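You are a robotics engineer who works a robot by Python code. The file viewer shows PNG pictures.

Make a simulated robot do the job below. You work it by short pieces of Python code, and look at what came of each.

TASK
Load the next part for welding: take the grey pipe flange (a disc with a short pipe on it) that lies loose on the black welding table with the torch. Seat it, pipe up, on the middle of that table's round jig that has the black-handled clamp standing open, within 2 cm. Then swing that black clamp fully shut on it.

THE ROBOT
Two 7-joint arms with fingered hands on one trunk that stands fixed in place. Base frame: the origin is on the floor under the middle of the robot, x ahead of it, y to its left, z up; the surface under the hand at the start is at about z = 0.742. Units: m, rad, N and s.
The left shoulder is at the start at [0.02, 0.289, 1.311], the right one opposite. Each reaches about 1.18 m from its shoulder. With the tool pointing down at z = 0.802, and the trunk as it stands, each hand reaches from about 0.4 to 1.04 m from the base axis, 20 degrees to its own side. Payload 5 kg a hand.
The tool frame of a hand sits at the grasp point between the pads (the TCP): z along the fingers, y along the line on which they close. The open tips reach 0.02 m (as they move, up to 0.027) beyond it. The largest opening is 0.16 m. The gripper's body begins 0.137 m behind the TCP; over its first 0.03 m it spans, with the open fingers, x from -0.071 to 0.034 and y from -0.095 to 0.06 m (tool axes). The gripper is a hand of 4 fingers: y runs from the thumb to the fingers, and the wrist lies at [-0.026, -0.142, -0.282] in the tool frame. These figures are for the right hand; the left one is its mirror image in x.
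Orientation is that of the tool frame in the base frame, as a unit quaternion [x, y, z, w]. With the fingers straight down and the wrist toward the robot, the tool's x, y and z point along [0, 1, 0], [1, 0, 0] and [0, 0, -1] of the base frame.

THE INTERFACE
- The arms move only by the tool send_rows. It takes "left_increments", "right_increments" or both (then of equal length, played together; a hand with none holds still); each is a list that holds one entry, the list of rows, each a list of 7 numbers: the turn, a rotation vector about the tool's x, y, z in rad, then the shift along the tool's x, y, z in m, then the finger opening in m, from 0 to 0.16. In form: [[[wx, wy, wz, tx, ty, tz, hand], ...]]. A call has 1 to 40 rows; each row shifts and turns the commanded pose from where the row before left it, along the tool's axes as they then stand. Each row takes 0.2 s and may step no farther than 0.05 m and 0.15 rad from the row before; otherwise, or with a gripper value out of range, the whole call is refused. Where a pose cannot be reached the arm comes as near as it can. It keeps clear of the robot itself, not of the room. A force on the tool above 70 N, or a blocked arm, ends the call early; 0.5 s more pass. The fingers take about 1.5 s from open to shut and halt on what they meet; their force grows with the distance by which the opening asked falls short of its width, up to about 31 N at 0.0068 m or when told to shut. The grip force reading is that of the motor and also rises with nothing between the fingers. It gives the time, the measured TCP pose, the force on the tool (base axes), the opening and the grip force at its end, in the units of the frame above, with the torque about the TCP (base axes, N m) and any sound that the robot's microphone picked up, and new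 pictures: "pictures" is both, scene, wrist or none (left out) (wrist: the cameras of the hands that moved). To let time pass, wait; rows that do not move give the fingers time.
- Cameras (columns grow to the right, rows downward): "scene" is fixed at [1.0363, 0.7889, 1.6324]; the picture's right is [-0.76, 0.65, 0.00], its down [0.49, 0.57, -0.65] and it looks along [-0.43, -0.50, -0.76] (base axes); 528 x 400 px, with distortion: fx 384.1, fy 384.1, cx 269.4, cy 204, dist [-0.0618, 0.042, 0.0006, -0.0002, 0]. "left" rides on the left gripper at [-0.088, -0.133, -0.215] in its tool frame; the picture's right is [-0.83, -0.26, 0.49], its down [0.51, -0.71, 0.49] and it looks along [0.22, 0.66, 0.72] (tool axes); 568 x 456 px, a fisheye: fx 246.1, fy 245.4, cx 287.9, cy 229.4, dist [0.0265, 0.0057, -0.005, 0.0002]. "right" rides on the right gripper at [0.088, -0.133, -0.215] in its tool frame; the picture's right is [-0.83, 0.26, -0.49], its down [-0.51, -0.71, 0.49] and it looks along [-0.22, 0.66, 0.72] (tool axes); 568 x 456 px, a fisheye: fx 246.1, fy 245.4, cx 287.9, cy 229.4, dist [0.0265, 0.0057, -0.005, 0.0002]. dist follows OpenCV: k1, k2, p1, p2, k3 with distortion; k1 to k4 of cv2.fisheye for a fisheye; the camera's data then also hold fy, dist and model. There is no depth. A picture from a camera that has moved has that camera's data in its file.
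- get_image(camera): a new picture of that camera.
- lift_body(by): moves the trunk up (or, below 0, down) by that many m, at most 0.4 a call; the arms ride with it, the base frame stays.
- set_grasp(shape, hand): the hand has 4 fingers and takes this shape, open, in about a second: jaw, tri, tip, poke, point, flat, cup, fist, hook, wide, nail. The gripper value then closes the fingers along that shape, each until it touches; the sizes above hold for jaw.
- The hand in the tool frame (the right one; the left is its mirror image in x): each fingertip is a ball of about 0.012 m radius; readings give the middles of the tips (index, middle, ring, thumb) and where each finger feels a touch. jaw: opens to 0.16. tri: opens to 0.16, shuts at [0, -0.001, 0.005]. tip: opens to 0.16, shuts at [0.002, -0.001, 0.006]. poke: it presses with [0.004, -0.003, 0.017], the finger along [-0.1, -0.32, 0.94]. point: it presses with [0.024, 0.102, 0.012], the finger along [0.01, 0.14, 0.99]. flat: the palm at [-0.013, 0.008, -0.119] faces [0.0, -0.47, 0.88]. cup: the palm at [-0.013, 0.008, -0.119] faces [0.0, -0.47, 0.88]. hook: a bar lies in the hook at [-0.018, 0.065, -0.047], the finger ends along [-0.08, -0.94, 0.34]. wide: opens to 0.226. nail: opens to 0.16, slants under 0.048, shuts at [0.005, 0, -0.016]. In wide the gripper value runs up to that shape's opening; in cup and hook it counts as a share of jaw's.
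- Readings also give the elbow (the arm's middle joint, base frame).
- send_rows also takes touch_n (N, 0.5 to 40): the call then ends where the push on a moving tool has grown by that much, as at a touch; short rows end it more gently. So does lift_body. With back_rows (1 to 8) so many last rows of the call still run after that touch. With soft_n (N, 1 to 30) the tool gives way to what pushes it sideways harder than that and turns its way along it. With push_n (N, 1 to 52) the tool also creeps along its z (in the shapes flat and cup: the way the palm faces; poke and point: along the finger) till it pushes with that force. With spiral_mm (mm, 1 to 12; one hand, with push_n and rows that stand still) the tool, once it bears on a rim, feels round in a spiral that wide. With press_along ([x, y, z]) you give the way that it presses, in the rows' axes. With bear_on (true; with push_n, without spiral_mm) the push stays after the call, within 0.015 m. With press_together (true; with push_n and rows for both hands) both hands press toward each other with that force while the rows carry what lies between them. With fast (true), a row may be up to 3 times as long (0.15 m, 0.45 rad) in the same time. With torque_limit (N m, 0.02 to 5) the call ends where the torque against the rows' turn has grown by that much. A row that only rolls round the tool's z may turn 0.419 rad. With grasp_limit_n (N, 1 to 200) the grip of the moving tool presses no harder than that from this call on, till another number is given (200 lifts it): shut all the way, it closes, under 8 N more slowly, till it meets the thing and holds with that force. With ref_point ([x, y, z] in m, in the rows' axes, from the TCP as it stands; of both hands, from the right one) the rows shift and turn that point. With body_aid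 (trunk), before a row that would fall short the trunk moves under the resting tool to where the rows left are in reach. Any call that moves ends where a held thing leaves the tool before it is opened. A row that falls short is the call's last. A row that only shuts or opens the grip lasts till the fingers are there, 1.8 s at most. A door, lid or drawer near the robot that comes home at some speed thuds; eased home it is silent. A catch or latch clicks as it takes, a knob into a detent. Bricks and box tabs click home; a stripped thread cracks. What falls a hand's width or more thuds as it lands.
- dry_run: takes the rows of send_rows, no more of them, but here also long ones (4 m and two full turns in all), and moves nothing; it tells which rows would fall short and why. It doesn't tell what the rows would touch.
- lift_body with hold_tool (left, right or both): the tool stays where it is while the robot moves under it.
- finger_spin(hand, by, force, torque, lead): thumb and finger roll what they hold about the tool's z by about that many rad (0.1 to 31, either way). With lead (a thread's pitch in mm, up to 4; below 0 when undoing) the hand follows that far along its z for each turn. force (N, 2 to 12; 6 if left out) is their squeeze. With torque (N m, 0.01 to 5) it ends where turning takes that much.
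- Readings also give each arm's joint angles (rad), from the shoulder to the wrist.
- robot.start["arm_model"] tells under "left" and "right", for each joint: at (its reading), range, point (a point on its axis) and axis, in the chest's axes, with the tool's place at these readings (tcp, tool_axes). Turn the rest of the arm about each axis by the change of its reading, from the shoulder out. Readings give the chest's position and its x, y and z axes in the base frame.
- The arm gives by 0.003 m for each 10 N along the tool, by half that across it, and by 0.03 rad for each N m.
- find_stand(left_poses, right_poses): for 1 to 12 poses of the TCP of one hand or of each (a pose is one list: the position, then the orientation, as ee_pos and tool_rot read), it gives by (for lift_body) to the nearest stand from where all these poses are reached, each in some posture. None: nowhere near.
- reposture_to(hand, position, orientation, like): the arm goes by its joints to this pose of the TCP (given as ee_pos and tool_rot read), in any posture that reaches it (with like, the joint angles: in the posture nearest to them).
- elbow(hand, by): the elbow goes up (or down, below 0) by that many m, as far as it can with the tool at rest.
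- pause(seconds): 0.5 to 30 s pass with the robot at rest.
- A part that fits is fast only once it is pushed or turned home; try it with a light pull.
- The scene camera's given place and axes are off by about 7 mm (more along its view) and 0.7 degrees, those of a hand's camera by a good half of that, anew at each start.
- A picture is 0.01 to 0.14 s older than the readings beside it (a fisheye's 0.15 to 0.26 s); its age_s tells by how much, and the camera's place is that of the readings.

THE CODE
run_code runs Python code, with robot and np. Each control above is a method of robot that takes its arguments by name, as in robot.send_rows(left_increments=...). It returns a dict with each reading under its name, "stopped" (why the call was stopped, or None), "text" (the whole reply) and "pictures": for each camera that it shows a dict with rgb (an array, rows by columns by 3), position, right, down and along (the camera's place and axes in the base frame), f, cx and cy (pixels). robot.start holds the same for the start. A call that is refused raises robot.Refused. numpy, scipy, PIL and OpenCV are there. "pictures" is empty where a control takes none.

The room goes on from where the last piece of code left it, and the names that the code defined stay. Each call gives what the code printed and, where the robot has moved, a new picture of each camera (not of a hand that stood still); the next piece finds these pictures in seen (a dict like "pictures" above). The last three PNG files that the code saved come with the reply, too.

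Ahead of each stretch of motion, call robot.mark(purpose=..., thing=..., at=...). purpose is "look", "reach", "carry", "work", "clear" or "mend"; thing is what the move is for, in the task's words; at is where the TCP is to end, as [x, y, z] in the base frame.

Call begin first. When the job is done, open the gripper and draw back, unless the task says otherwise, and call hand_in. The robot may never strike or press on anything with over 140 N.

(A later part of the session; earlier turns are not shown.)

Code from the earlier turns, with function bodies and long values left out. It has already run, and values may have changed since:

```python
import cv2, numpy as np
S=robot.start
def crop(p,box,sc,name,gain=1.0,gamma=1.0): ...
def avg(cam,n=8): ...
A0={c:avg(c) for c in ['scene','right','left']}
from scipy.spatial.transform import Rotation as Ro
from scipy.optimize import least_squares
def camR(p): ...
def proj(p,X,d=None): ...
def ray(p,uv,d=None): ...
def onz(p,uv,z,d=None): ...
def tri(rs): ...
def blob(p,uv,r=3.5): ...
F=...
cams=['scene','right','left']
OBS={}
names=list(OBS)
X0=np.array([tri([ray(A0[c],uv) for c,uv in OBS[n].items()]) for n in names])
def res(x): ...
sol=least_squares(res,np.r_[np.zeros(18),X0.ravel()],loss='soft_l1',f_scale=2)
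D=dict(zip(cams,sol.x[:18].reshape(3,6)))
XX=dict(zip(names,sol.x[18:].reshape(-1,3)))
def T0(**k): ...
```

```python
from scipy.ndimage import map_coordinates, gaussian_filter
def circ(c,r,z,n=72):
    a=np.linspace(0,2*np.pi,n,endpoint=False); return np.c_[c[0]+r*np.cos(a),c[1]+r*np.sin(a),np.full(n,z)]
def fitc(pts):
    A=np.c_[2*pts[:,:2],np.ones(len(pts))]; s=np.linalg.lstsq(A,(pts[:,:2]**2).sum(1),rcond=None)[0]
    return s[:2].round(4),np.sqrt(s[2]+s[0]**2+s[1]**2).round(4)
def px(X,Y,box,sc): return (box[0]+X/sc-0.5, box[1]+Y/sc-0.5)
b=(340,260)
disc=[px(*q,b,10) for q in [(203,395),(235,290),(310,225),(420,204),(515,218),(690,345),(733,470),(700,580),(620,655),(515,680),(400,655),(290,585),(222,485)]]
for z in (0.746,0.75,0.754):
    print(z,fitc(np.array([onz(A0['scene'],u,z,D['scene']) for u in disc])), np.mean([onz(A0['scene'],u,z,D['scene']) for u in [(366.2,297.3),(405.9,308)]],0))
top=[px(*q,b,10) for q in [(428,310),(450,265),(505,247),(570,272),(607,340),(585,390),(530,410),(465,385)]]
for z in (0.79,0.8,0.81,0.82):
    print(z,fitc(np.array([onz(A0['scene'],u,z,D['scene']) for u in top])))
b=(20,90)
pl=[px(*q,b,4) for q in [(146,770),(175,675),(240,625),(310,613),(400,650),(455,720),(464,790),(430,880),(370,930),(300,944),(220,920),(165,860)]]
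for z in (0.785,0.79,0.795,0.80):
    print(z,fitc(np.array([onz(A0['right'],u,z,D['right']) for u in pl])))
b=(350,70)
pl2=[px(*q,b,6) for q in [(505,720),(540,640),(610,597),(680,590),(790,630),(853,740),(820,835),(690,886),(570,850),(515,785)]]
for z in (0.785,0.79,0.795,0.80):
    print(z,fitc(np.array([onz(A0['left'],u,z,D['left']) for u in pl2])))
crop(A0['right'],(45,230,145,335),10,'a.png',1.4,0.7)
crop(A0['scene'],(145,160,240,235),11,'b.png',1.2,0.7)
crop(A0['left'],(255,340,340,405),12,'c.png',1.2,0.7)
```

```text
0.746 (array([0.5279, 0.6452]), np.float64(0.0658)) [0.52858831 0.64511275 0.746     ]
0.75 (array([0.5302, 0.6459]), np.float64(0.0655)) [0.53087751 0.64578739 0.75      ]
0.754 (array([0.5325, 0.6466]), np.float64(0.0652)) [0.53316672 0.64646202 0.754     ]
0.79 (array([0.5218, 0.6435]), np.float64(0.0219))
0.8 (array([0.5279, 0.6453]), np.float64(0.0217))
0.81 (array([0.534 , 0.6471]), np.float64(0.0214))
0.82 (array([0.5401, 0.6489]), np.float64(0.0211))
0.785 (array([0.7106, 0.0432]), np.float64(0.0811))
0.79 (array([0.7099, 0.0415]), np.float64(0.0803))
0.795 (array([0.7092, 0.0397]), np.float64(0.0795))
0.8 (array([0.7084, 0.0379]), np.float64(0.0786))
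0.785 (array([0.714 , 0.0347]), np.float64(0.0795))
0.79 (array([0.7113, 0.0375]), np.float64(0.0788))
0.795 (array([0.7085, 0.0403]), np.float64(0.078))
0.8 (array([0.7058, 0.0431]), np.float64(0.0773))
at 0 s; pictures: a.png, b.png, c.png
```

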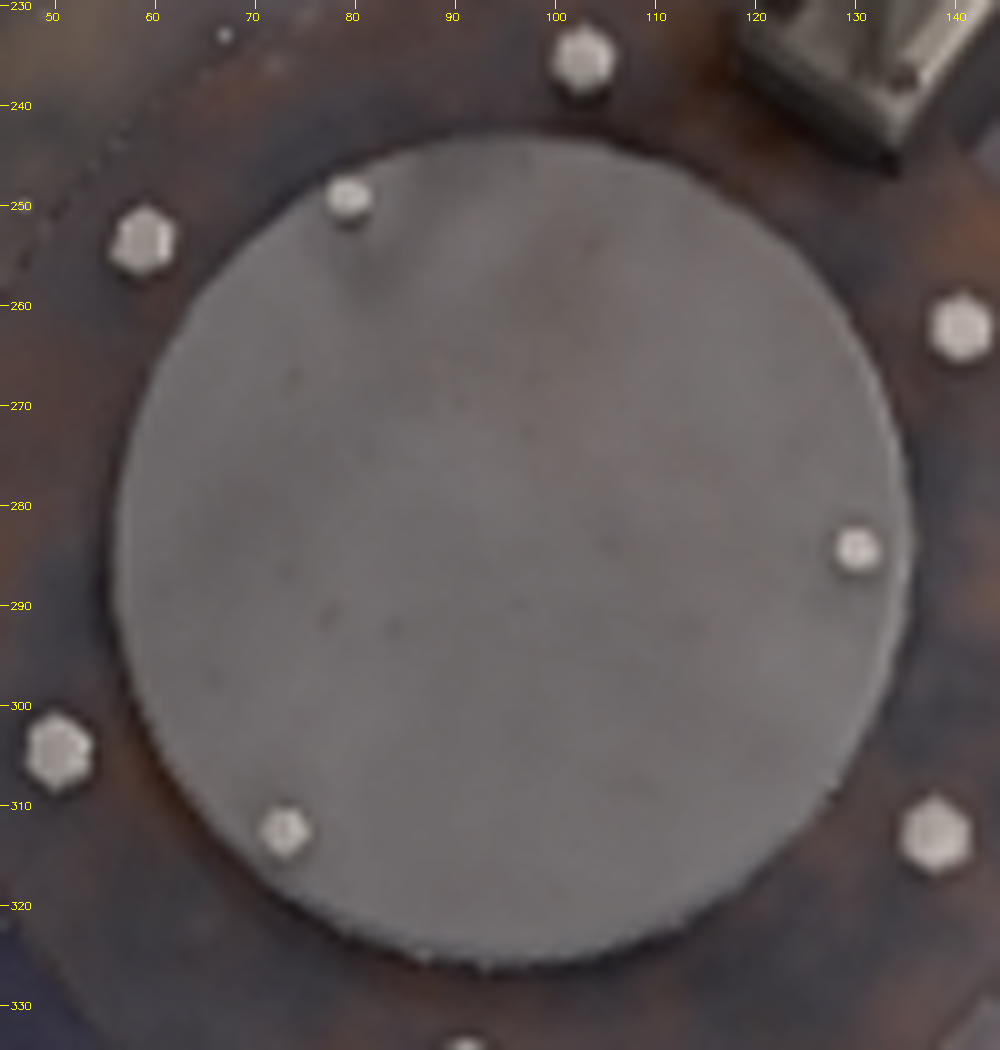

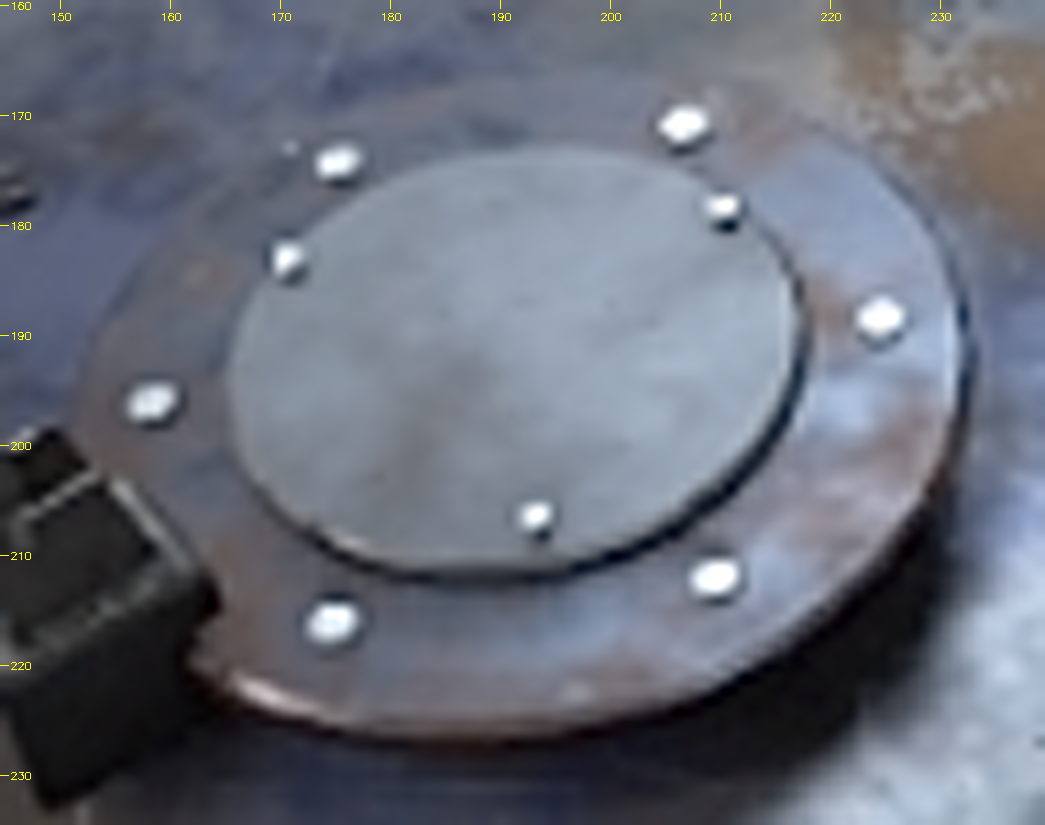

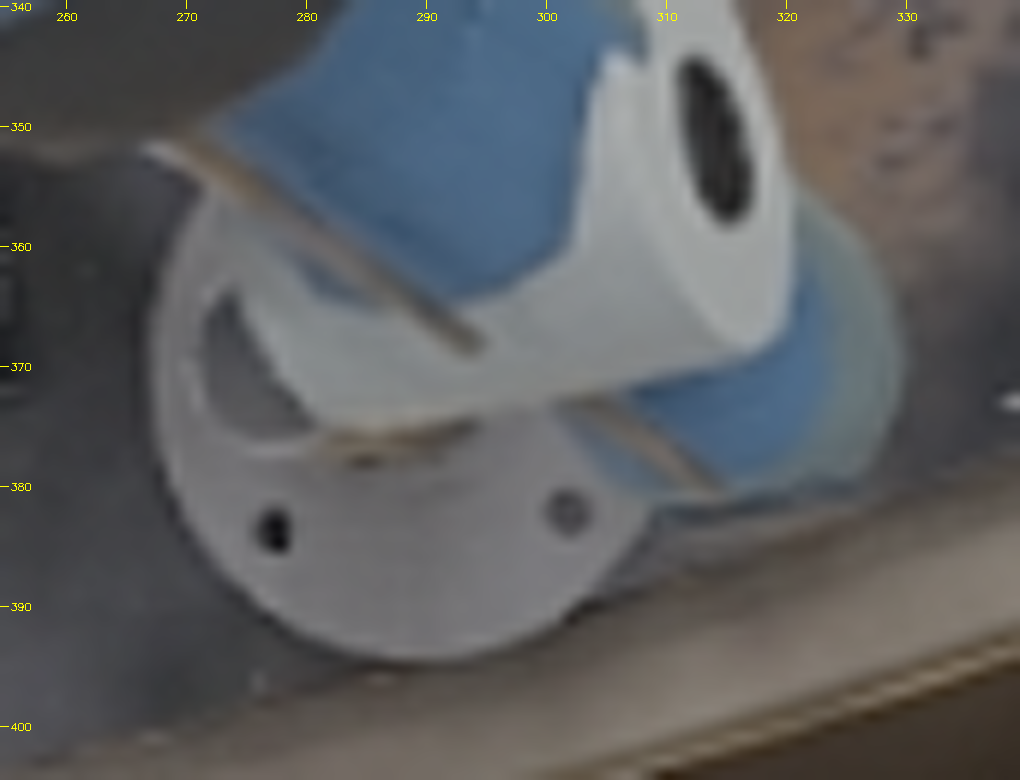

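```python
from scipy.spatial.transform import Slerp
from scipy.interpolate import CubicSpline, PchipInterpolator
R0=Ro.from_matrix(np.array([[0,1,0],[1,0,0],[0,0,-1]],float).T)
def ori(yaw=0,tilt=0):
    return Ro.from_euler('y',-tilt,degrees=True)*Ro.from_euler('z',yaw,degrees=True)*R0
ST=dict(S)
def pose(h,r=None):
    r=r or ST; return np.array(r[h+'_ee_pos']),Ro.from_quat(r[h+'_tool_rot'])
def rows_from(p0,q0,ps,qs,gs):
    rows=[];p,q=np.array(p0),q0
    for P_,Q_,g in zip(ps,qs,gs):
        rows.append([*map(float,(q.inv()*Q_).as_rotvec()),*map(float,q.inv().apply(P_-p)),float(g)]); p,q=np.array(P_),Q_
    return rows
def ease(n,a=0.25):
    t=(np.arange(n)+0.5)/n; v=np.clip(np.minimum(t,1-t)/a,0.15,1); return np.cumsum(v)/v.sum()
def bez(ctrl,s):
    ctrl=np.array(ctrl,float); u=np.linspace(0,1,400); from math import comb
    n=len(ctrl)-1; B=sum(comb(n,i)*((1-u)**(n-i)*u**i)[:,None]*ctrl[i] for i in range(n+1))
    L=np.r_[0,np.cumsum(np.linalg.norm(np.diff(B,axis=0),axis=1))]
    return np.c_[[np.interp(s*L[-1],L,B[:,k]) for k in range(3)]].T
def path(p0,q0,ctrl,q1,g0,g1,n,a=0.25,qend=1.0):
    s=ease(n,a); ps=bez([p0]+list(ctrl),s); sl=Slerp([0,1],Ro.concatenate([q0,q1]))
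    qs=[sl(min(1,x/qend)) for x in s]; gs=[g0+(g1-g0)*min(1,x/qend) for x in s]
    rows=rows_from(p0,q0,ps,qs,gs); A=np.array(rows)
    print('max step',np.linalg.norm(A[:,3:6],axis=1).max().round(4),np.linalg.norm(A[:,:3],axis=1).max().round(3))
    return rows
p,q=pose('left')
rows=rows_from(p,q,[np.array(x) for x in [(0.53,0.642,0.89),(0.53,0.642,0.787),(0.55,0.6,0.92),(0.709,0.036,0.9),(0.709,0.036,0.838)]],[ori()]*5,[0.1]*5)
r=robot.dry_run(left_increments=[rows]); print(r)
for h,yaw in (('right',90),('left',-90)):
  for tilt in (20,25,30,35):
    p,q=pose(h)
    rows=rows_from(p,q,[np.array(x) for x in [(0.90,0.04,0.97),(0.942,0.04,0.872),(0.90,0.04,0.912),(0.84,0.04,0.93)]],[ori(yaw,tilt)]*4,[0.06]*4)
    r=robot.dry_run(**{h+'_increments':[rows]}); print(h,tilt,r['text'])
print(onz(A0['scene'],(364.5,335),0.915,D['scene']))
```

```text
{'stopped': None, 'text': 'every row is in reach\nleft fingertips at the last pose, as now bent (base frame): [[0.798, 0.024, 0.834], [0.799, 0.054, 0.833], [0.8, 0.083, 0.839], [0.614, 0.035, 0.836]]', 'every row is in reach': '', 'left fingertips at the last pose, as now bent (base frame)': [[0.798, 0.024, 0.834], [0.799, 0.054, 0.833], [0.8, 0.083, 0.839], [0.614, 0.035, 0.836]], 'pictures': {}}
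right 20 right hand would fall short: row 2 (row 2: the arm is stretched; short by 0.039 m and 0.0 rad; another posture of the arm reaches the last pose; with body_aid the robot looks for a place from which the rows are in reach)
right fingertips at the last pose, as now bent (base frame): [[0.831, 0.13, 0.923], [0.86, 0.131, 0.933], [0.885, 0.132, 0.948], [0.841, -0.054, 0.929]]
right 25 every row is in reach
right fingertips at the last pose, as now bent (base frame): [[0.832, 0.13, 0.923], [0.859, 0.131, 0.935], [0.883, 0.132, 0.952], [0.841, -0.054, 0.929]]
right 30 every row is in reach
right fingertips at the last pose, as now bent (base frame): [[0.833, 0.13, 0.922], [0.859, 0.131, 0.936], [0.881, 0.132, 0.956], [0.841, -0.054, 0.929]]
right 35 every row is in reach
right fingertips at the last pose, as now bent (base frame): [[0.834, 0.13, 0.922], [0.859, 0.131, 0.938], [0.879, 0.132, 0.96], [0.841, -0.054, 0.929]]
left 20 left hand would fall short: row 2 (row 2: the arm is stretched; short by 0.014 m and 0.0 rad; another posture of the arm reaches the last pose; with body_aid the robot looks for a place from which the rows are in reach)
left fingertips at the last pose, as now bent (base frame): [[0.83, -0.052, 0.922], [0.858, -0.053, 0.931], [0.883, -0.055, 0.947], [0.839, 0.132, 0.928]]
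left 25 every row is in reach
left fingertips at the last pose, as now bent (base frame): [[0.83, -0.052, 0.921], [0.858, -0.053, 0.933], [0.882, -0.055, 0.951], [0.839, 0.132, 0.928]]
left 30 every row is in reach
left fingertips at the last pose, as now bent (base frame): [[0.831, -0.052, 0.92], [0.858, -0.053, 0.935], [0.88, -0.055, 0.954], [0.84, 0.132, 0.928]]
left 35 every row is in reach
left fingertips at the last pose, as now bent (base frame): [[0.832, -0.052, 0.92], [0.857, -0.053, 0.936], [0.878, -0.055, 0.958], [0.84, 0.132, 0.928]]
[0.71090412 0.689783   0.915     ]
at 0 s; pictures: scene
```

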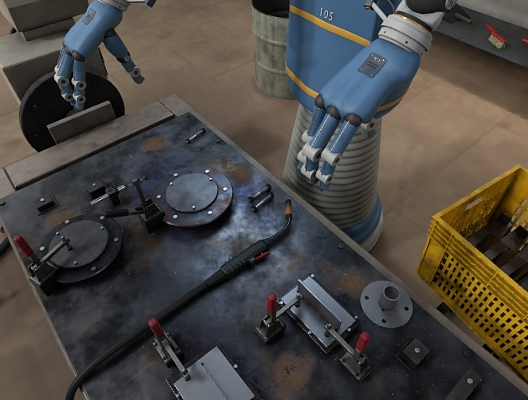

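```python
def show(r):
    global ST
    ST={**ST,**{k:v for k,v in r.items() if k!='pictures'}}
    print(r['text'])
robot.mark(purpose='reach',thing='grey pipe flange',at=[0.530,0.642,0.787])
p,q=pose('left')
rows=path(p,q,[(0.532,0.63,1.04),(0.530,0.642,0.93),(0.530,0.642,0.865)],ori(),0.16,0.09,12)
r=robot.send_rows(left_increments=[rows]); show(r)
CL=(np.array([0.530,0.642,0.865]),ori())
A1={c:avg(c,5) for c in ['scene','left']}
crop(A1['left'],(200,150,400,350),5,'a.png',1.2,0.7)
crop(A1['scene'],(320,180,480,340),6,'b.png',1.2,0.7)
```

```text
max step 0.0395 0.0
clock: 3.7
left_ee_pos: [0.5278, 0.6412, 0.867]
left_tool_rot: [0.707, 0.707, 0.001, 0.0]
left_ft_force: [0.1, 0.2, 0.1]
left_wrist_torque: [0.03, 0.0, 0.01]
left_opening: 0.09
left_finger_force: 0.0
left_shape: jaw
left_fingertips: [[-0.0097, 0.0574, 0.0071], [0.0193, 0.0569, 0.0055], [0.0481, 0.0581, -0.0003], [0.0003, -0.0591, 0.0052]]
left_joint angles: [2.613, 0.929, -0.45, 1.95, -0.705, 0.199, -0.302]
left_elbow: [0.1783, 0.659, 1.5182]
right_ee_pos: [0.7772, -0.2148, 1.0472]
right_tool_rot: [0.707, 0.707, -0.002, 0.0]
right_ft_force: [0.0, 0.0, -0.6]
right_wrist_torque: [-0.02, -0.04, 0.01]
right_opening: 0.1597
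right_finger_force: 0.1
right_shape: jaw
right_fingertips: [[0.0108, 0.0905, 0.0055], [-0.019, 0.0915, 0.006], [-0.0474, 0.0923, -0.0008], [0.0002, -0.093, 0.0035]]
right_joint angles: [2.438, -0.091, 0.016, 1.738, 0.11, -0.049, -0.017]
right_elbow: [0.3357, -0.249, 1.627]
left joints allow a turn about the tool's z of: [3.142, -4.189]
trunk travel left (down, up): [-0.313, 0.377]
chest position: [0.0093, 0.0038, 1.3093]
chest axes: [[1.0, 0.0, -0.0068], [0.0, 1.0, -0.0032], [0.0068, 0.0032, 1.0]]
at 4 s; pictures: scene, left, a.png, b.png
```

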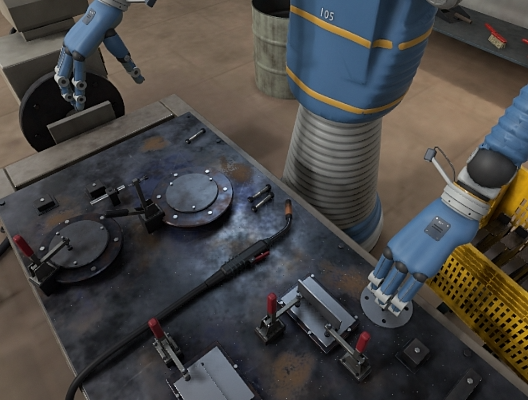

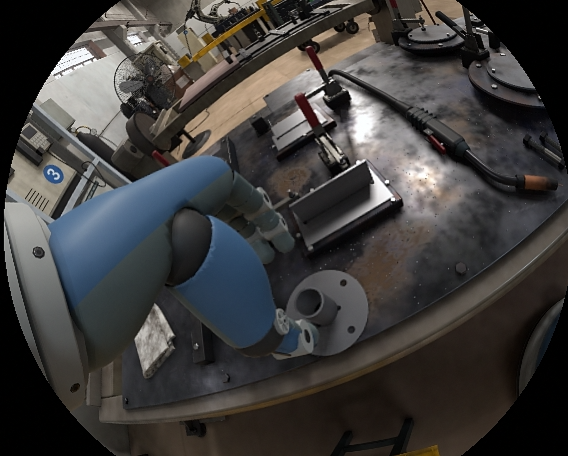

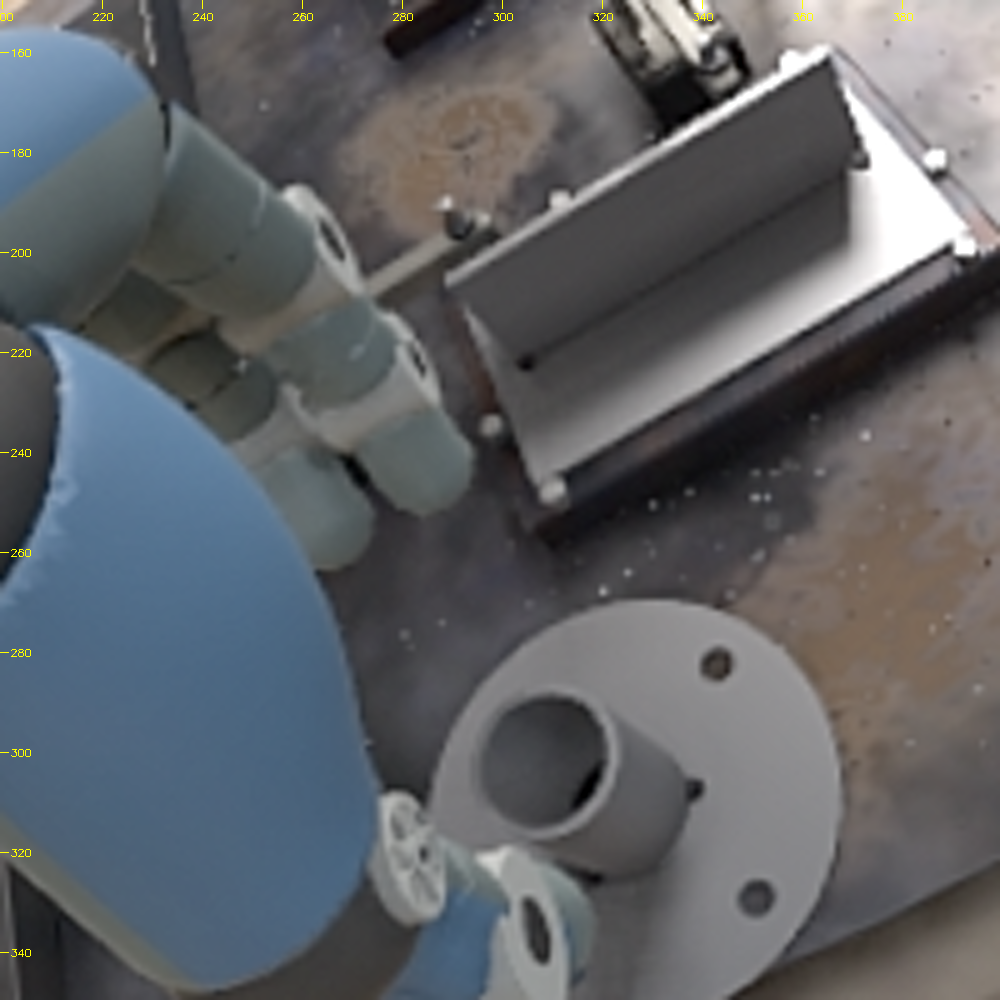

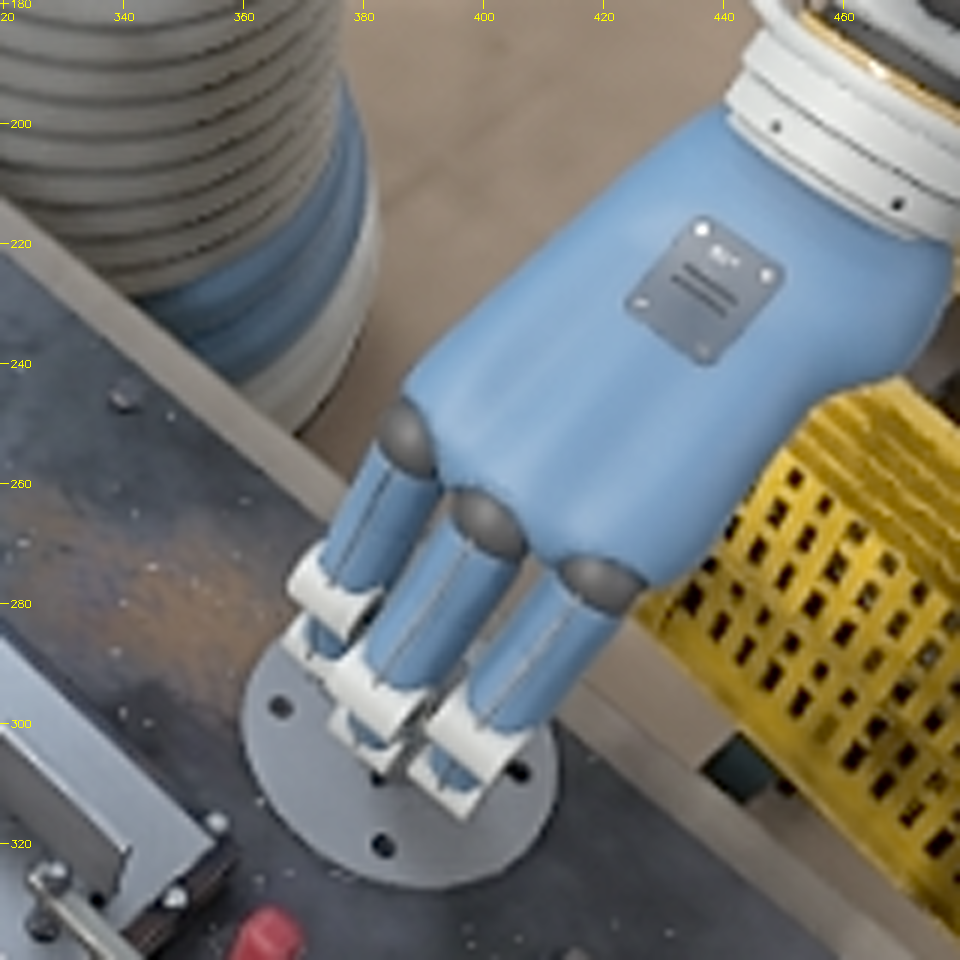

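```python
V={'scene':A0['scene'],'right':A0['right'],'left':A0['left'],'left1':A1['left']}
def mount(v): return 0 if v.startswith('scene') else (1 if v.startswith('right') else 2)
OBS['fh2']={'scene':(366.2,297.3),'left1':(342.9,282.2)}
OBS['fh3']={'left':(301.8,382.1),'left1':(350.9,329.0)}
OBS['q1']['left1']=(392.3,199.2)
OBS['q4']={'scene':(355.6,316.4),'left1':(309.8,247.3)}
OBS['q5']={'scene':(348.7,329),'left1':(297.5,234.4)}
crop(A1['left'],(430,20,568,130),8,'a.png',1.2,0.7)
crop(A1['left'],(280,255,380,365),9,'b.png',1.2,0.7)
crop(A1['left'],(430,160,568,290),7,'c.png',1.2,0.7)
for n in ['b1','b2','b3','b4','b5','b6','p1','p2','p3','tb','noz','rh','c1','c2','c3']: print(n,proj(A1['left'],XX[n],D['left']).round(1))
```

```text
b1 [[477.7  64.8]]
b2 [[502.  54.]]
b3 [[540.3  61.7]]
b4 [[561.3  83.4]]
b5 [[539.9  96.6]]
b6 [[493.4  85.5]]
p1 [[521.1  54.9]]
p2 [[546.1  79.8]]
p3 [[492.6  69.5]]
tb [[459.1 269. ]]
noz [[554.  183.7]]
rh [[298.6  96.2]]
c1 [[462.6  35.1]]
c2 [[439.7  44.4]]
c3 [[408.4  44.1]]
at 4 s; pictures: a.png, b.png, c.png
```

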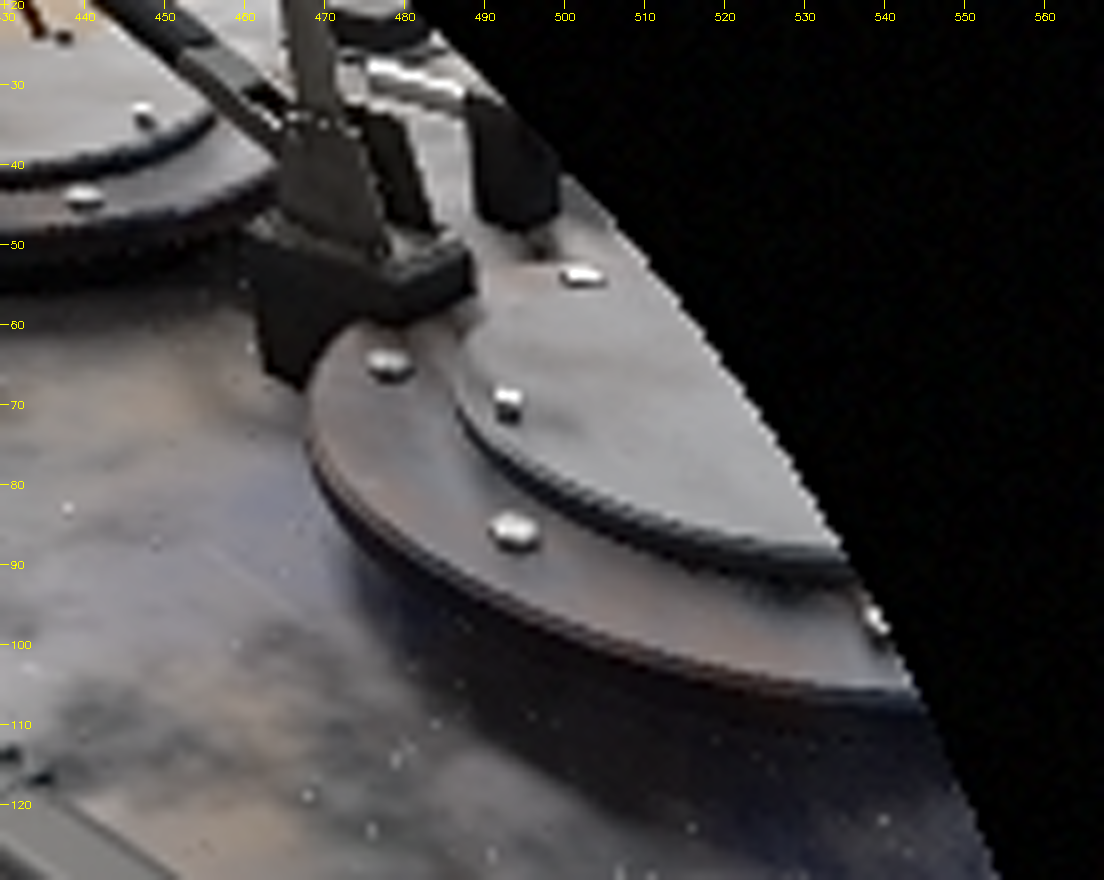

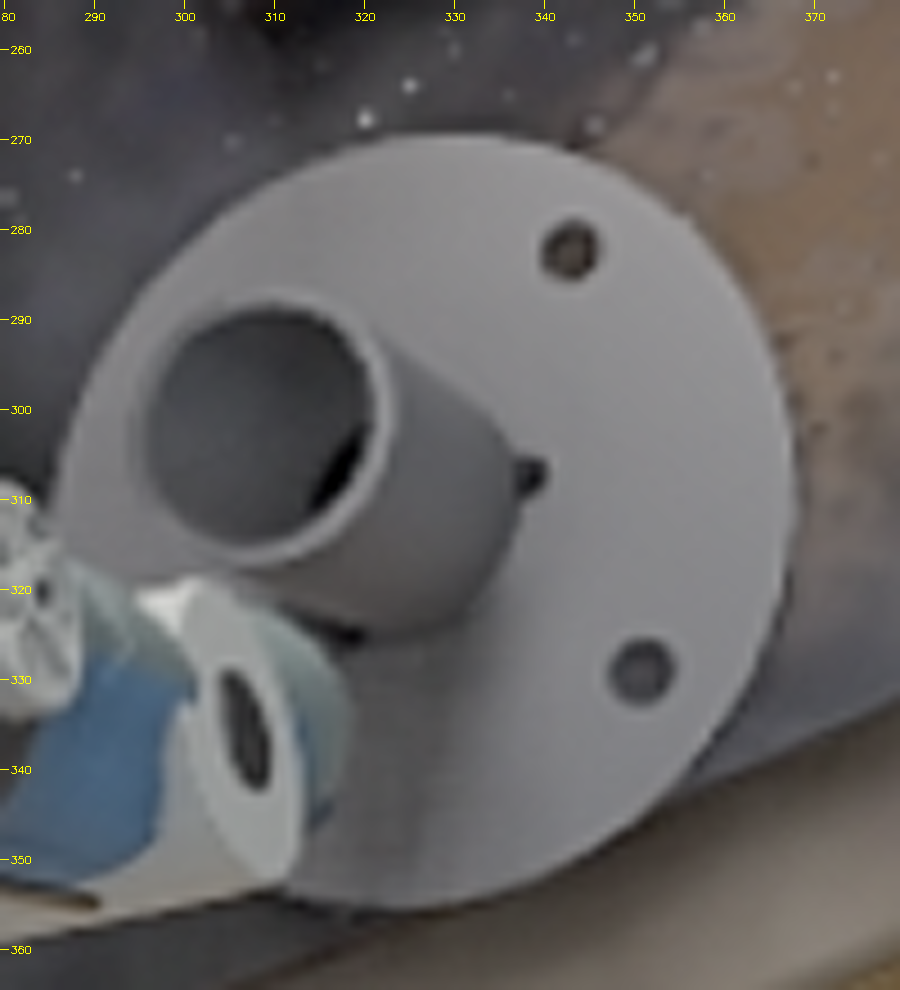

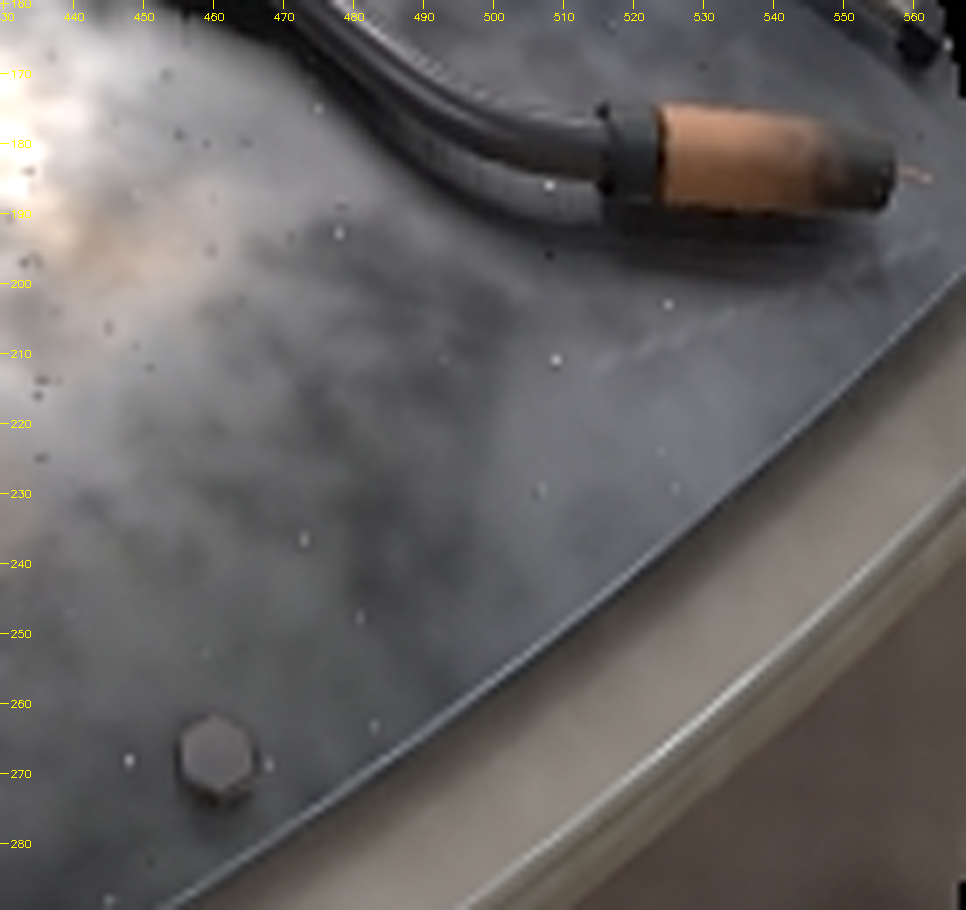

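```python
OBS['tb']['left1']=(460.4,267.4)
for n,uv in {'b1':(478,64.6),'b2':(502.2,53.7),'b6':(493.8,85.4),'p3':(493,69.2),'c2':(440,44)}.items(): OBS[n]['left1']=uv
def BA():
    global D,XX,DV
    names=list(OBS); vs=list(V)
    X0=np.array([tri([ray(V[c],uv,D[cams[mount(c)]]) for c,uv in OBS[n].items()]) for n in names])
    nv=len(vs)
    def res(x):
        d=x[:18].reshape(3,6); e=x[18:18+6*nv].reshape(nv,6); X=x[18+6*nv:].reshape(-1,3); r=[]
        for j,v in enumerate(vs):
            idx=[i for i,n in enumerate(names) if v in OBS[n]]
            if not idx: continue
            uv=np.array([OBS[names[i]][v] for i in idx]); w=np.array([0.3 if names[i] not in('rh','noz','tb') else 1.0 for i in idx])
            r+=list(((proj(V[v],X[idx],d[mount(v)]+e[j])-uv)/w[:,None]).ravel())
        r+=list(d[0]/np.array([.005,.005,.008,.008,.008,.008]))
        for j in (1,2): r+=list(d[j]/np.array([.003,.003,.004,.005,.005,.005]))
        r+=list((e/np.array([.0005]*3+[.001]*3)).ravel())
        zb=np.array([X[i,2] for i,n in enumerate(names) if n[0] in 'bc']); r+=list((zb-zb.mean())/0.0005)
        return np.array(r)
    sol=least_squares(res,np.r_[np.concatenate([D[c] for c in cams]),np.zeros(6*nv),X0.ravel()],loss='soft_l1',f_scale=2,x_scale=0.001)
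    D=dict(zip(cams,sol.x[:18].reshape(3,6))); e=sol.x[18:18+6*nv].reshape(nv,6)
    DV={v:D[cams[mount(v)]]+e[j] for j,v in enumerate(vs)}
    XX=dict(zip(names,sol.x[18+6*nv:].reshape(-1,3)))
    for c in cams: print(c,D[c].round(4))
    for n in names:
        er=max(np.abs(proj(V[c],XX[n],DV[c])[0]-uv).max() for c,uv in OBS[n].items())
        print(n,XX[n].round(4),round(er,1))
    print('jig',np.mean([XX['b%d'%i] for i in range(1,7)],0),np.mean([XX['p%d'%i] for i in range(1,4)],0))
BA()
b=(280,255)
disc1=[px(*q,b,9) for q in [(60,470),(120,320),(220,215),(340,153),(460,132),(600,165),(720,265),(780,385),(797,500),(770,650),(690,780),(560,870),(400,908),(290,895)]]
top1=[px(*q,b,9) for q in [(170,325),(265,287),(355,315),(395,400),(370,495),(310,548),(240,568)]]
for z in (0.744,0.748,0.752): print(z,fitc(np.array([onz(V['left1'],u,z,DV['left1']) for u in disc1])),fitc(np.array([onz(V['scene'],u,z,DV['scene']) for u in disc])))
for z in (0.795,0.80,0.805): print(z,fitc(np.array([onz(V['left1'],u,z,DV['left1']) for u in top1])),fitc(np.array([onz(V['scene'],u,z,DV['scene']) for u in top])))
```

```text
scene [ 0.0032  0.0019 -0.0043  0.0054 -0.0061 -0.0005]
right [-0.0007  0.0037 -0.0064 -0.0047 -0.005  -0.0013]
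left [-0.0002 -0.0045  0.0066 -0.0008 -0.0025 -0.0002]
b1 [0.7963 0.0878 0.7889] 0.1
b2 [ 0.7934 -0.0116  0.7889] 0.1
b3 [ 0.7058 -0.0591  0.7888] 0.1
b4 [ 0.6213 -0.0072  0.7886] 0.3
b5 [0.6241 0.0919 0.7888] 0.2
b6 [0.7115 0.1393 0.7887] 0.1
p1 [ 0.7414 -0.0217  0.8024] 0.0
p2 [0.6387 0.0405 0.8029] 0.1
p3 [0.7408 0.102  0.8021] 0.1
c1 [ 0.9595 -0.0477  0.7889] 0.4
c2 [0.9628 0.0508 0.7887] 0.1
c3 [1.0491 0.0985 0.7888] 0.2
c4 [ 1.1313 -0.0518  0.7888] 0.2
c5 [ 1.0439 -0.0994  0.7889] 0.1
k1 [ 0.9211 -0.1981  0.781 ] 0.1
k2 [ 1.0701 -0.2487  0.7759] 0.1
fh1 [0.5037 0.6858 0.7495] 0.2
tb [0.4864 0.4476 0.7467] 0.4
q1 [0.6251 0.4733 0.7707] 0.1
q2 [0.7367 0.478  0.7726] 0.4
q3 [0.7374 0.5779 0.7711] 0.1
rh [0.7912 0.5061 0.9161] 0.2
noz [0.4938 0.2365 0.761 ] 0.3
fh2 [0.556  0.6014 0.7496] 0.1
fh3 [0.4875 0.618  0.7468] 0.1
q4 [0.6258 0.6226 0.7716] 0.1
q5 [0.6616 0.6334 0.7718] 0.1
jig [0.70873055 0.04017869 0.7887924 ] [0.7069866  0.04028686 0.80245737]
0.744 (array([0.5312, 0.6457]), np.float64(0.0667)) (array([0.5257, 0.643 ]), np.float64(0.0658))
0.748 (array([0.5296, 0.6445]), np.float64(0.0659)) (array([0.528 , 0.6437]), np.float64(0.0655))
0.752 (array([0.5281, 0.6434]), np.float64(0.0651)) (array([0.5303, 0.6443]), np.float64(0.0652))
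0.795 (array([0.5334, 0.6474]), np.float64(0.0219)) (array([0.5239, 0.6426]), np.float64(0.0218))
0.8 (array([0.5311, 0.6457]), np.float64(0.0215)) (array([0.527 , 0.6435]), np.float64(0.0216))
0.805 (array([0.5287, 0.6441]), np.float64(0.0211)) (array([0.53  , 0.6444]), np.float64(0.0215))
at 4 s; pictures: none, as the robot has not moved
```

```python
p,q=pose('left')
rows=path(p,q,[(0.528,0.6405,0.783)],ori(),0.09,0.075,6,a=0.35)
r=robot.send_rows(left_increments=[rows]); show(r)
if r['stopped'] is None and abs(r['left_ft_force'][2])<4:
    r=robot.send_rows(left_increments=[[[0,0,0,0,0,0,0.0]]]); show(r)
A2={c:avg(c,4) for c in ['left']}
crop(A2['left'],(200,170,400,370),5,'a.png',1.2,0.7)
```

```text
max step 0.0215 0.001
clock: 5.3
left_ee_pos: [0.528, 0.6399, 0.783]
left_tool_rot: [0.707, 0.707, -0.001, -0.001]
left_ft_force: [-0.1, -0.1, -0.3]
left_wrist_torque: [0.0, -0.02, 0.0]
left_opening: 0.0758
left_finger_force: 0.0
left_shape: jaw
left_fingertips: [[-0.0108, 0.0484, 0.0061], [0.0188, 0.0505, 0.0052], [0.048, 0.0503, 0.0011], [0.0004, -0.051, 0.0036]]
left_joint angles: [2.34, 1.0, -0.29, 1.859, -0.703, 0.293, -0.333]
left_elbow: [0.2087, 0.6722, 1.452]
right_ee_pos: [0.777, -0.2152, 1.047]
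right_tool_rot: [0.707, 0.707, -0.002, 0.0]
right_ft_force: [0.5, -0.2, -0.2]
right_wrist_torque: [0.02, 0.02, -0.02]
right_opening: 0.1597
right_finger_force: 0.1
right_shape: jaw
right_fingertips: [[0.0108, 0.0905, 0.0055], [-0.019, 0.0915, 0.006], [-0.0474, 0.0923, -0.0008], [0.0002, -0.093, 0.0035]]
right_joint angles: [2.438, -0.091, 0.016, 1.74, 0.11, -0.047, -0.017]
right_elbow: [0.3357, -0.249, 1.627]
left joints allow a turn about the tool's z of: [0.349, -1.396]
trunk travel left (down, up): [-0.313, 0.377]
chest position: [0.0096, 0.0039, 1.3093]
chest axes: [[1.0, 0.0, -0.007], [-0.0001, 1.0, -0.0033], [0.007, 0.0033, 1.0]]
clock: 7.9
left_ee_pos: [0.5278, 0.6396, 0.7827]
left_tool_rot: [0.707, 0.707, 0.001, 0.0]
left_ft_force: [0.3, -0.1, -0.5]
left_mean force: [0.53, -0.01, 0.04]
left_wrist_torque: [0.01, -0.05, -0.08]
left_opening: 0.03
left_finger_force: 24.5
left_shape: jaw
left_fingertips: [[-0.0111, 0.0233, 0.0071], [0.0197, 0.0277, 0.0059], [0.0472, 0.0201, -0.0004], [0.0002, -0.0303, 0.0047]]
left_touch: [[-0.0059, 0.0175, 0.0077], [0.0156, 0.0187, 0.0061], -, [0.001, -0.0201, 0.004]]
left_joint angles: [2.34, 1.004, -0.29, 1.861, -0.707, 0.297, -0.335]
left_elbow: [0.207, 0.6714, 1.4488]
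right_ee_pos: [0.777, -0.2151, 1.047]
right_tool_rot: [0.707, 0.707, -0.002, 0.0]
right_ft_force: [-0.7, 0.3, -1.0]
right_mean force: [0.07, -0.02, 0.04]
right_wrist_torque: [-0.01, -0.02, -0.02]
right_opening: 0.1597
right_finger_force: 0.1
right_shape: jaw
right_fingertips: [[0.0108, 0.0905, 0.0055], [-0.019, 0.0915, 0.006], [-0.0474, 0.0923, -0.0008], [0.0002, -0.093, 0.0035]]
right_joint angles: [2.438, -0.091, 0.016, 1.74, 0.11, -0.047, -0.017]
right_elbow: [0.3357, -0.249, 1.627]
left joints allow a turn about the tool's z of: [0.349, -1.396]
trunk travel left (down, up): [-0.313, 0.377]
chest position: [0.0096, 0.0039, 1.3093]
chest axes: [[1.0, 0.0, -0.007], [0.0, 1.0, -0.0033], [0.007, 0.0033, 1.0]]
at 8 s; pictures: scene, left, a.png
```

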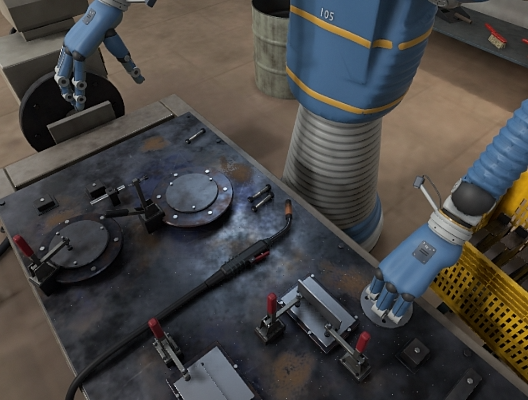

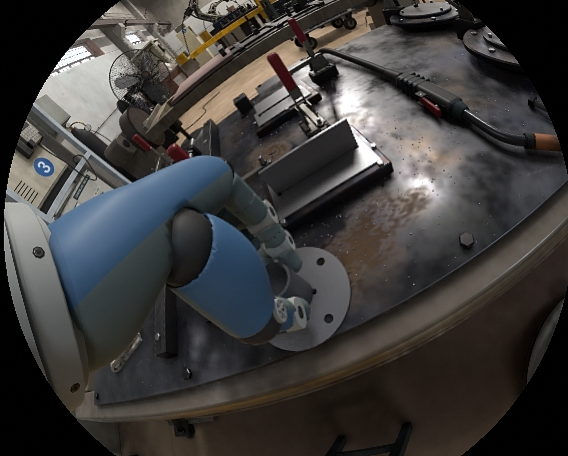

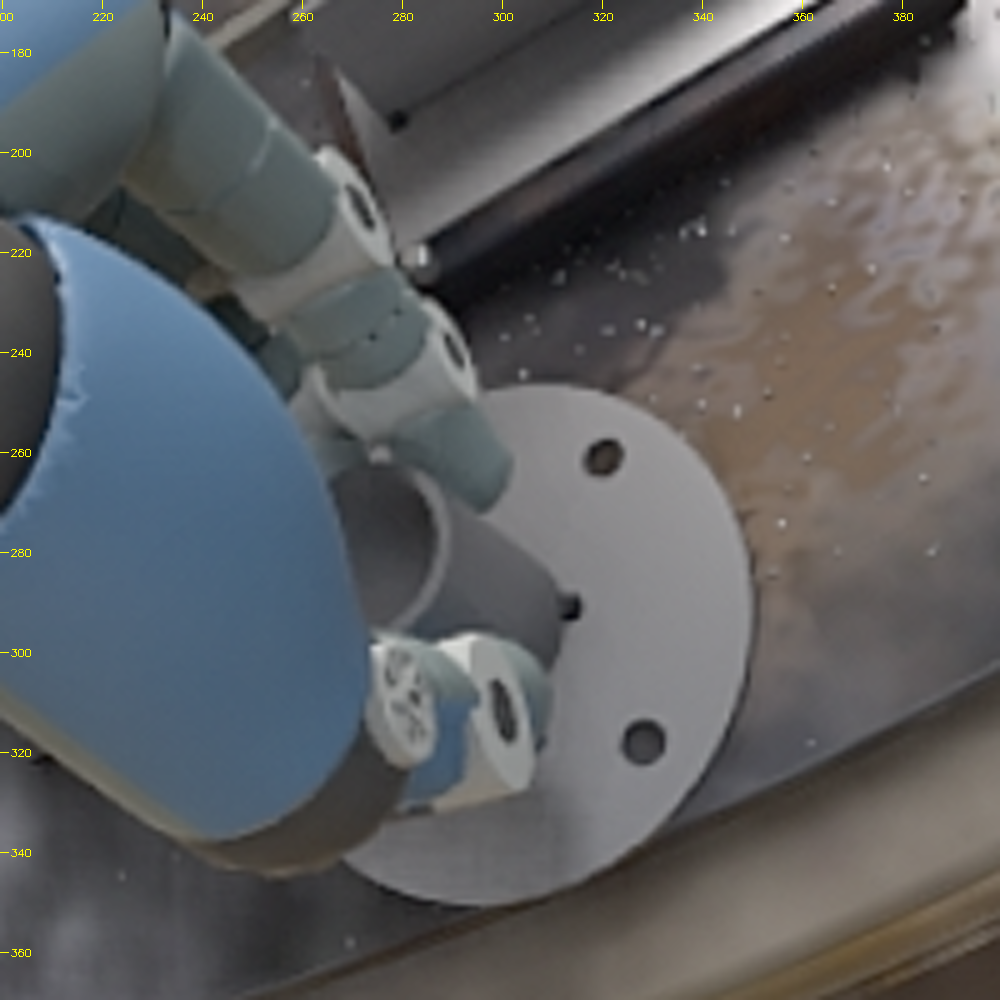

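```python
robot.mark(purpose='carry',thing='grey pipe flange',at=[0.708,0.034,0.836])
p,q=pose('left'); PG=p.copy()
rows=path(p,q,[p+[0,0,0.07]],ori(),0,0,6,a=0.4)
r=robot.send_rows(left_increments=[rows]); show(r)
A3={c:avg(c,4) for c in ['left']}
crop(A3['left'],(200,170,400,370),5,'a.png',1.2,0.7)
```

```text
max step 0.0191 0.001
clock: 9.6
left_ee_pos: [0.527, 0.6401, 0.8535]
left_tool_rot: [0.707, 0.707, -0.001, 0.0]
left_ft_force: [0.4, -0.9, -6.9]
left_wrist_torque: [-0.04, -0.02, 0.0]
left_opening: 0.0289
left_finger_force: 31.0
left_shape: jaw
left_fingertips: [[-0.0124, 0.0251, 0.0074], [0.0189, 0.0283, 0.007], [0.0472, 0.0201, -0.0004], [0.0002, -0.0303, 0.0047]]
left_touch: [[-0.0062, 0.0172, 0.0075], [0.0154, 0.0199, 0.0072], -, [0.0006, -0.0194, 0.0041]]
left_joint angles: [2.573, 0.939, -0.431, 1.941, -0.707, 0.216, -0.304]
left_elbow: [0.1808, 0.6564, 1.5096]
right_ee_pos: [0.7771, -0.215, 1.0468]
right_tool_rot: [0.707, 0.707, -0.002, 0.0]
right_ft_force: [0.0, -0.4, 0.3]
right_wrist_torque: [-0.01, -0.02, -0.02]
right_opening: 0.1597
right_finger_force: 0.1
right_shape: jaw
right_fingertips: [[0.0108, 0.0905, 0.0055], [-0.019, 0.0915, 0.006], [-0.0474, 0.0923, -0.0008], [0.0002, -0.093, 0.0035]]
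right_joint angles: [2.438, -0.089, 0.016, 1.74, 0.11, -0.047, -0.019]
right_elbow: [0.3328, -0.2497, 1.63]
left joints allow a turn about the tool's z of: [0.698, -1.571]
trunk travel left (down, up): [-0.313, 0.377]
chest position: [0.0095, 0.0046, 1.3103]
chest axes: [[1.0, 0.0, -0.0072], [0.0, 1.0, -0.0037], [0.0072, 0.0037, 1.0]]
at 10 s; pictures: scene, left, a.png
```

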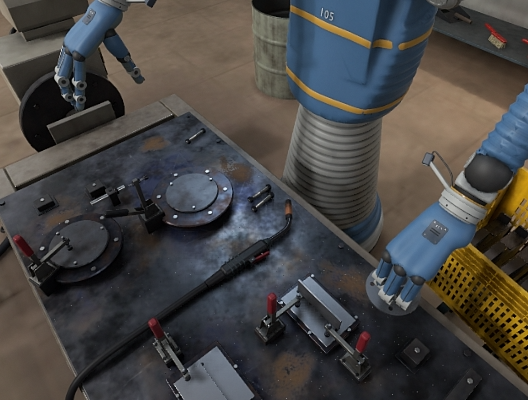

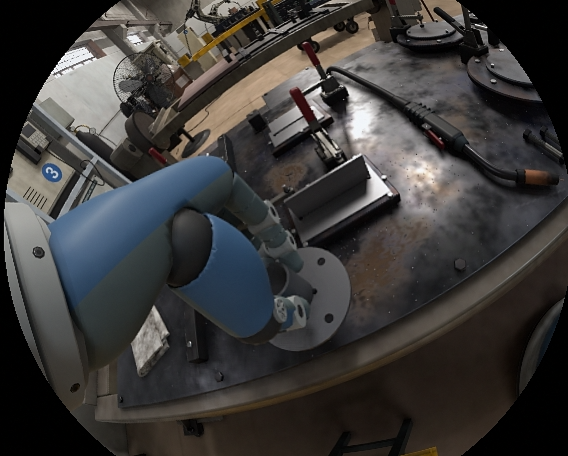

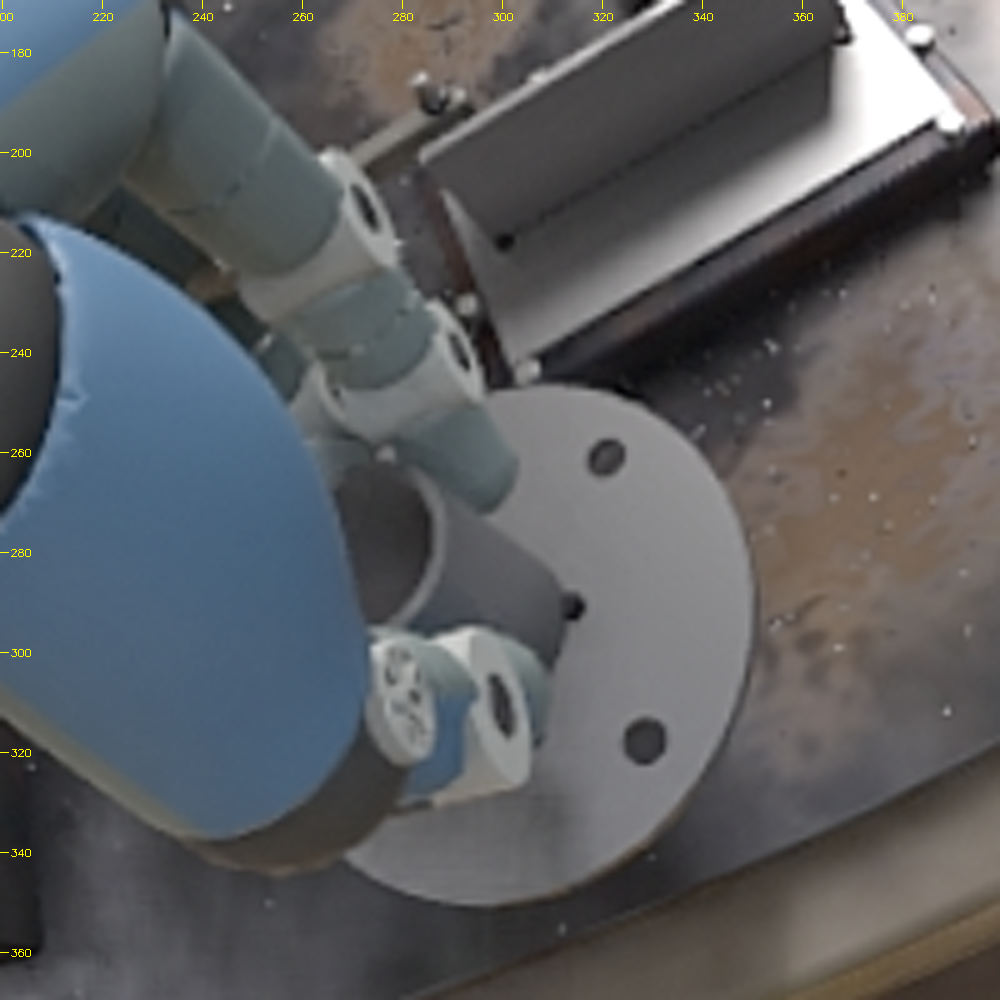

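```python
p,q=pose('left')
rows=path(p,q,[(0.535,0.58,0.95),(0.68,0.11,0.96),(0.707,0.036,0.862)],ori(),0,0,22,a=0.25)
d=robot.dry_run(left_increments=[rows]); print(d['text'])
if 'every row is in reach' in d['text']:
    r=robot.send_rows(left_increments=[rows]); show(r)
    A4={c:avg(c,5) for c in cams}
    crop(A4['left'],(230,140,420,370),5,'a.png',1.2,0.7)
    crop(A4['right'],(10,180,190,370),6,'b.png',1.2,0.7)
    crop(A4['scene'],(120,110,260,240),8,'c.png',1.2,0.7)
```

```text
max step 0.0397 0.0
every row is in reach
left fingertips at the last pose, as now bent (base frame): [[0.733, 0.024, 0.853], [0.736, 0.055, 0.853], [0.728, 0.084, 0.86], [0.678, 0.036, 0.856]]
clock: 15.4
left_ee_pos: [0.709, 0.0351, 0.8599]
left_tool_rot: [0.708, 0.706, -0.003, -0.002]
left_ft_force: [0.2, 0.7, -5.8]
left_wrist_torque: [-0.06, -0.02, -0.03]
left_opening: 0.029
left_finger_force: 30.8
left_shape: jaw
left_fingertips: [[-0.0121, 0.0236, 0.0068], [0.0188, 0.028, 0.0063], [0.0472, 0.0201, -0.0004], [0.0002, -0.0303, 0.0047]]
left_touch: [[-0.0069, 0.0165, 0.0059], [0.0149, 0.0204, 0.0062], -, [0.0011, -0.0192, 0.0046]]
left_joint angles: [2.182, -0.394, 0.166, 1.751, 0.688, 0.278, -0.281]
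left_elbow: [0.3772, 0.1114, 1.5174]
right_ee_pos: [0.7772, -0.2163, 1.0466]
right_tool_rot: [0.707, 0.707, -0.001, -0.001]
right_ft_force: [-0.1, -0.2, 0.9]
right_wrist_torque: [-0.02, 0.01, -0.03]
right_opening: 0.1597
right_finger_force: 0.1
right_shape: jaw
right_fingertips: [[0.0108, 0.0905, 0.0055], [-0.019, 0.0915, 0.006], [-0.0474, 0.0923, -0.0008], [0.0002, -0.093, 0.0035]]
right_joint angles: [2.445, -0.098, 0.016, 1.745, 0.113, -0.047, -0.014]
right_elbow: [0.3325, -0.2429, 1.6298]
left joints allow a turn about the tool's z of: [2.443, 0.0]
trunk travel left (down, up): [-0.313, 0.377]
chest position: [0.0106, -0.0016, 1.3099]
chest axes: [[1.0, 0.0, -0.0088], [0.0, 1.0, 0.0011], [0.0088, -0.0011, 1.0]]
at 15 s; pictures: scene, left, a.png, b.png, c.png
```

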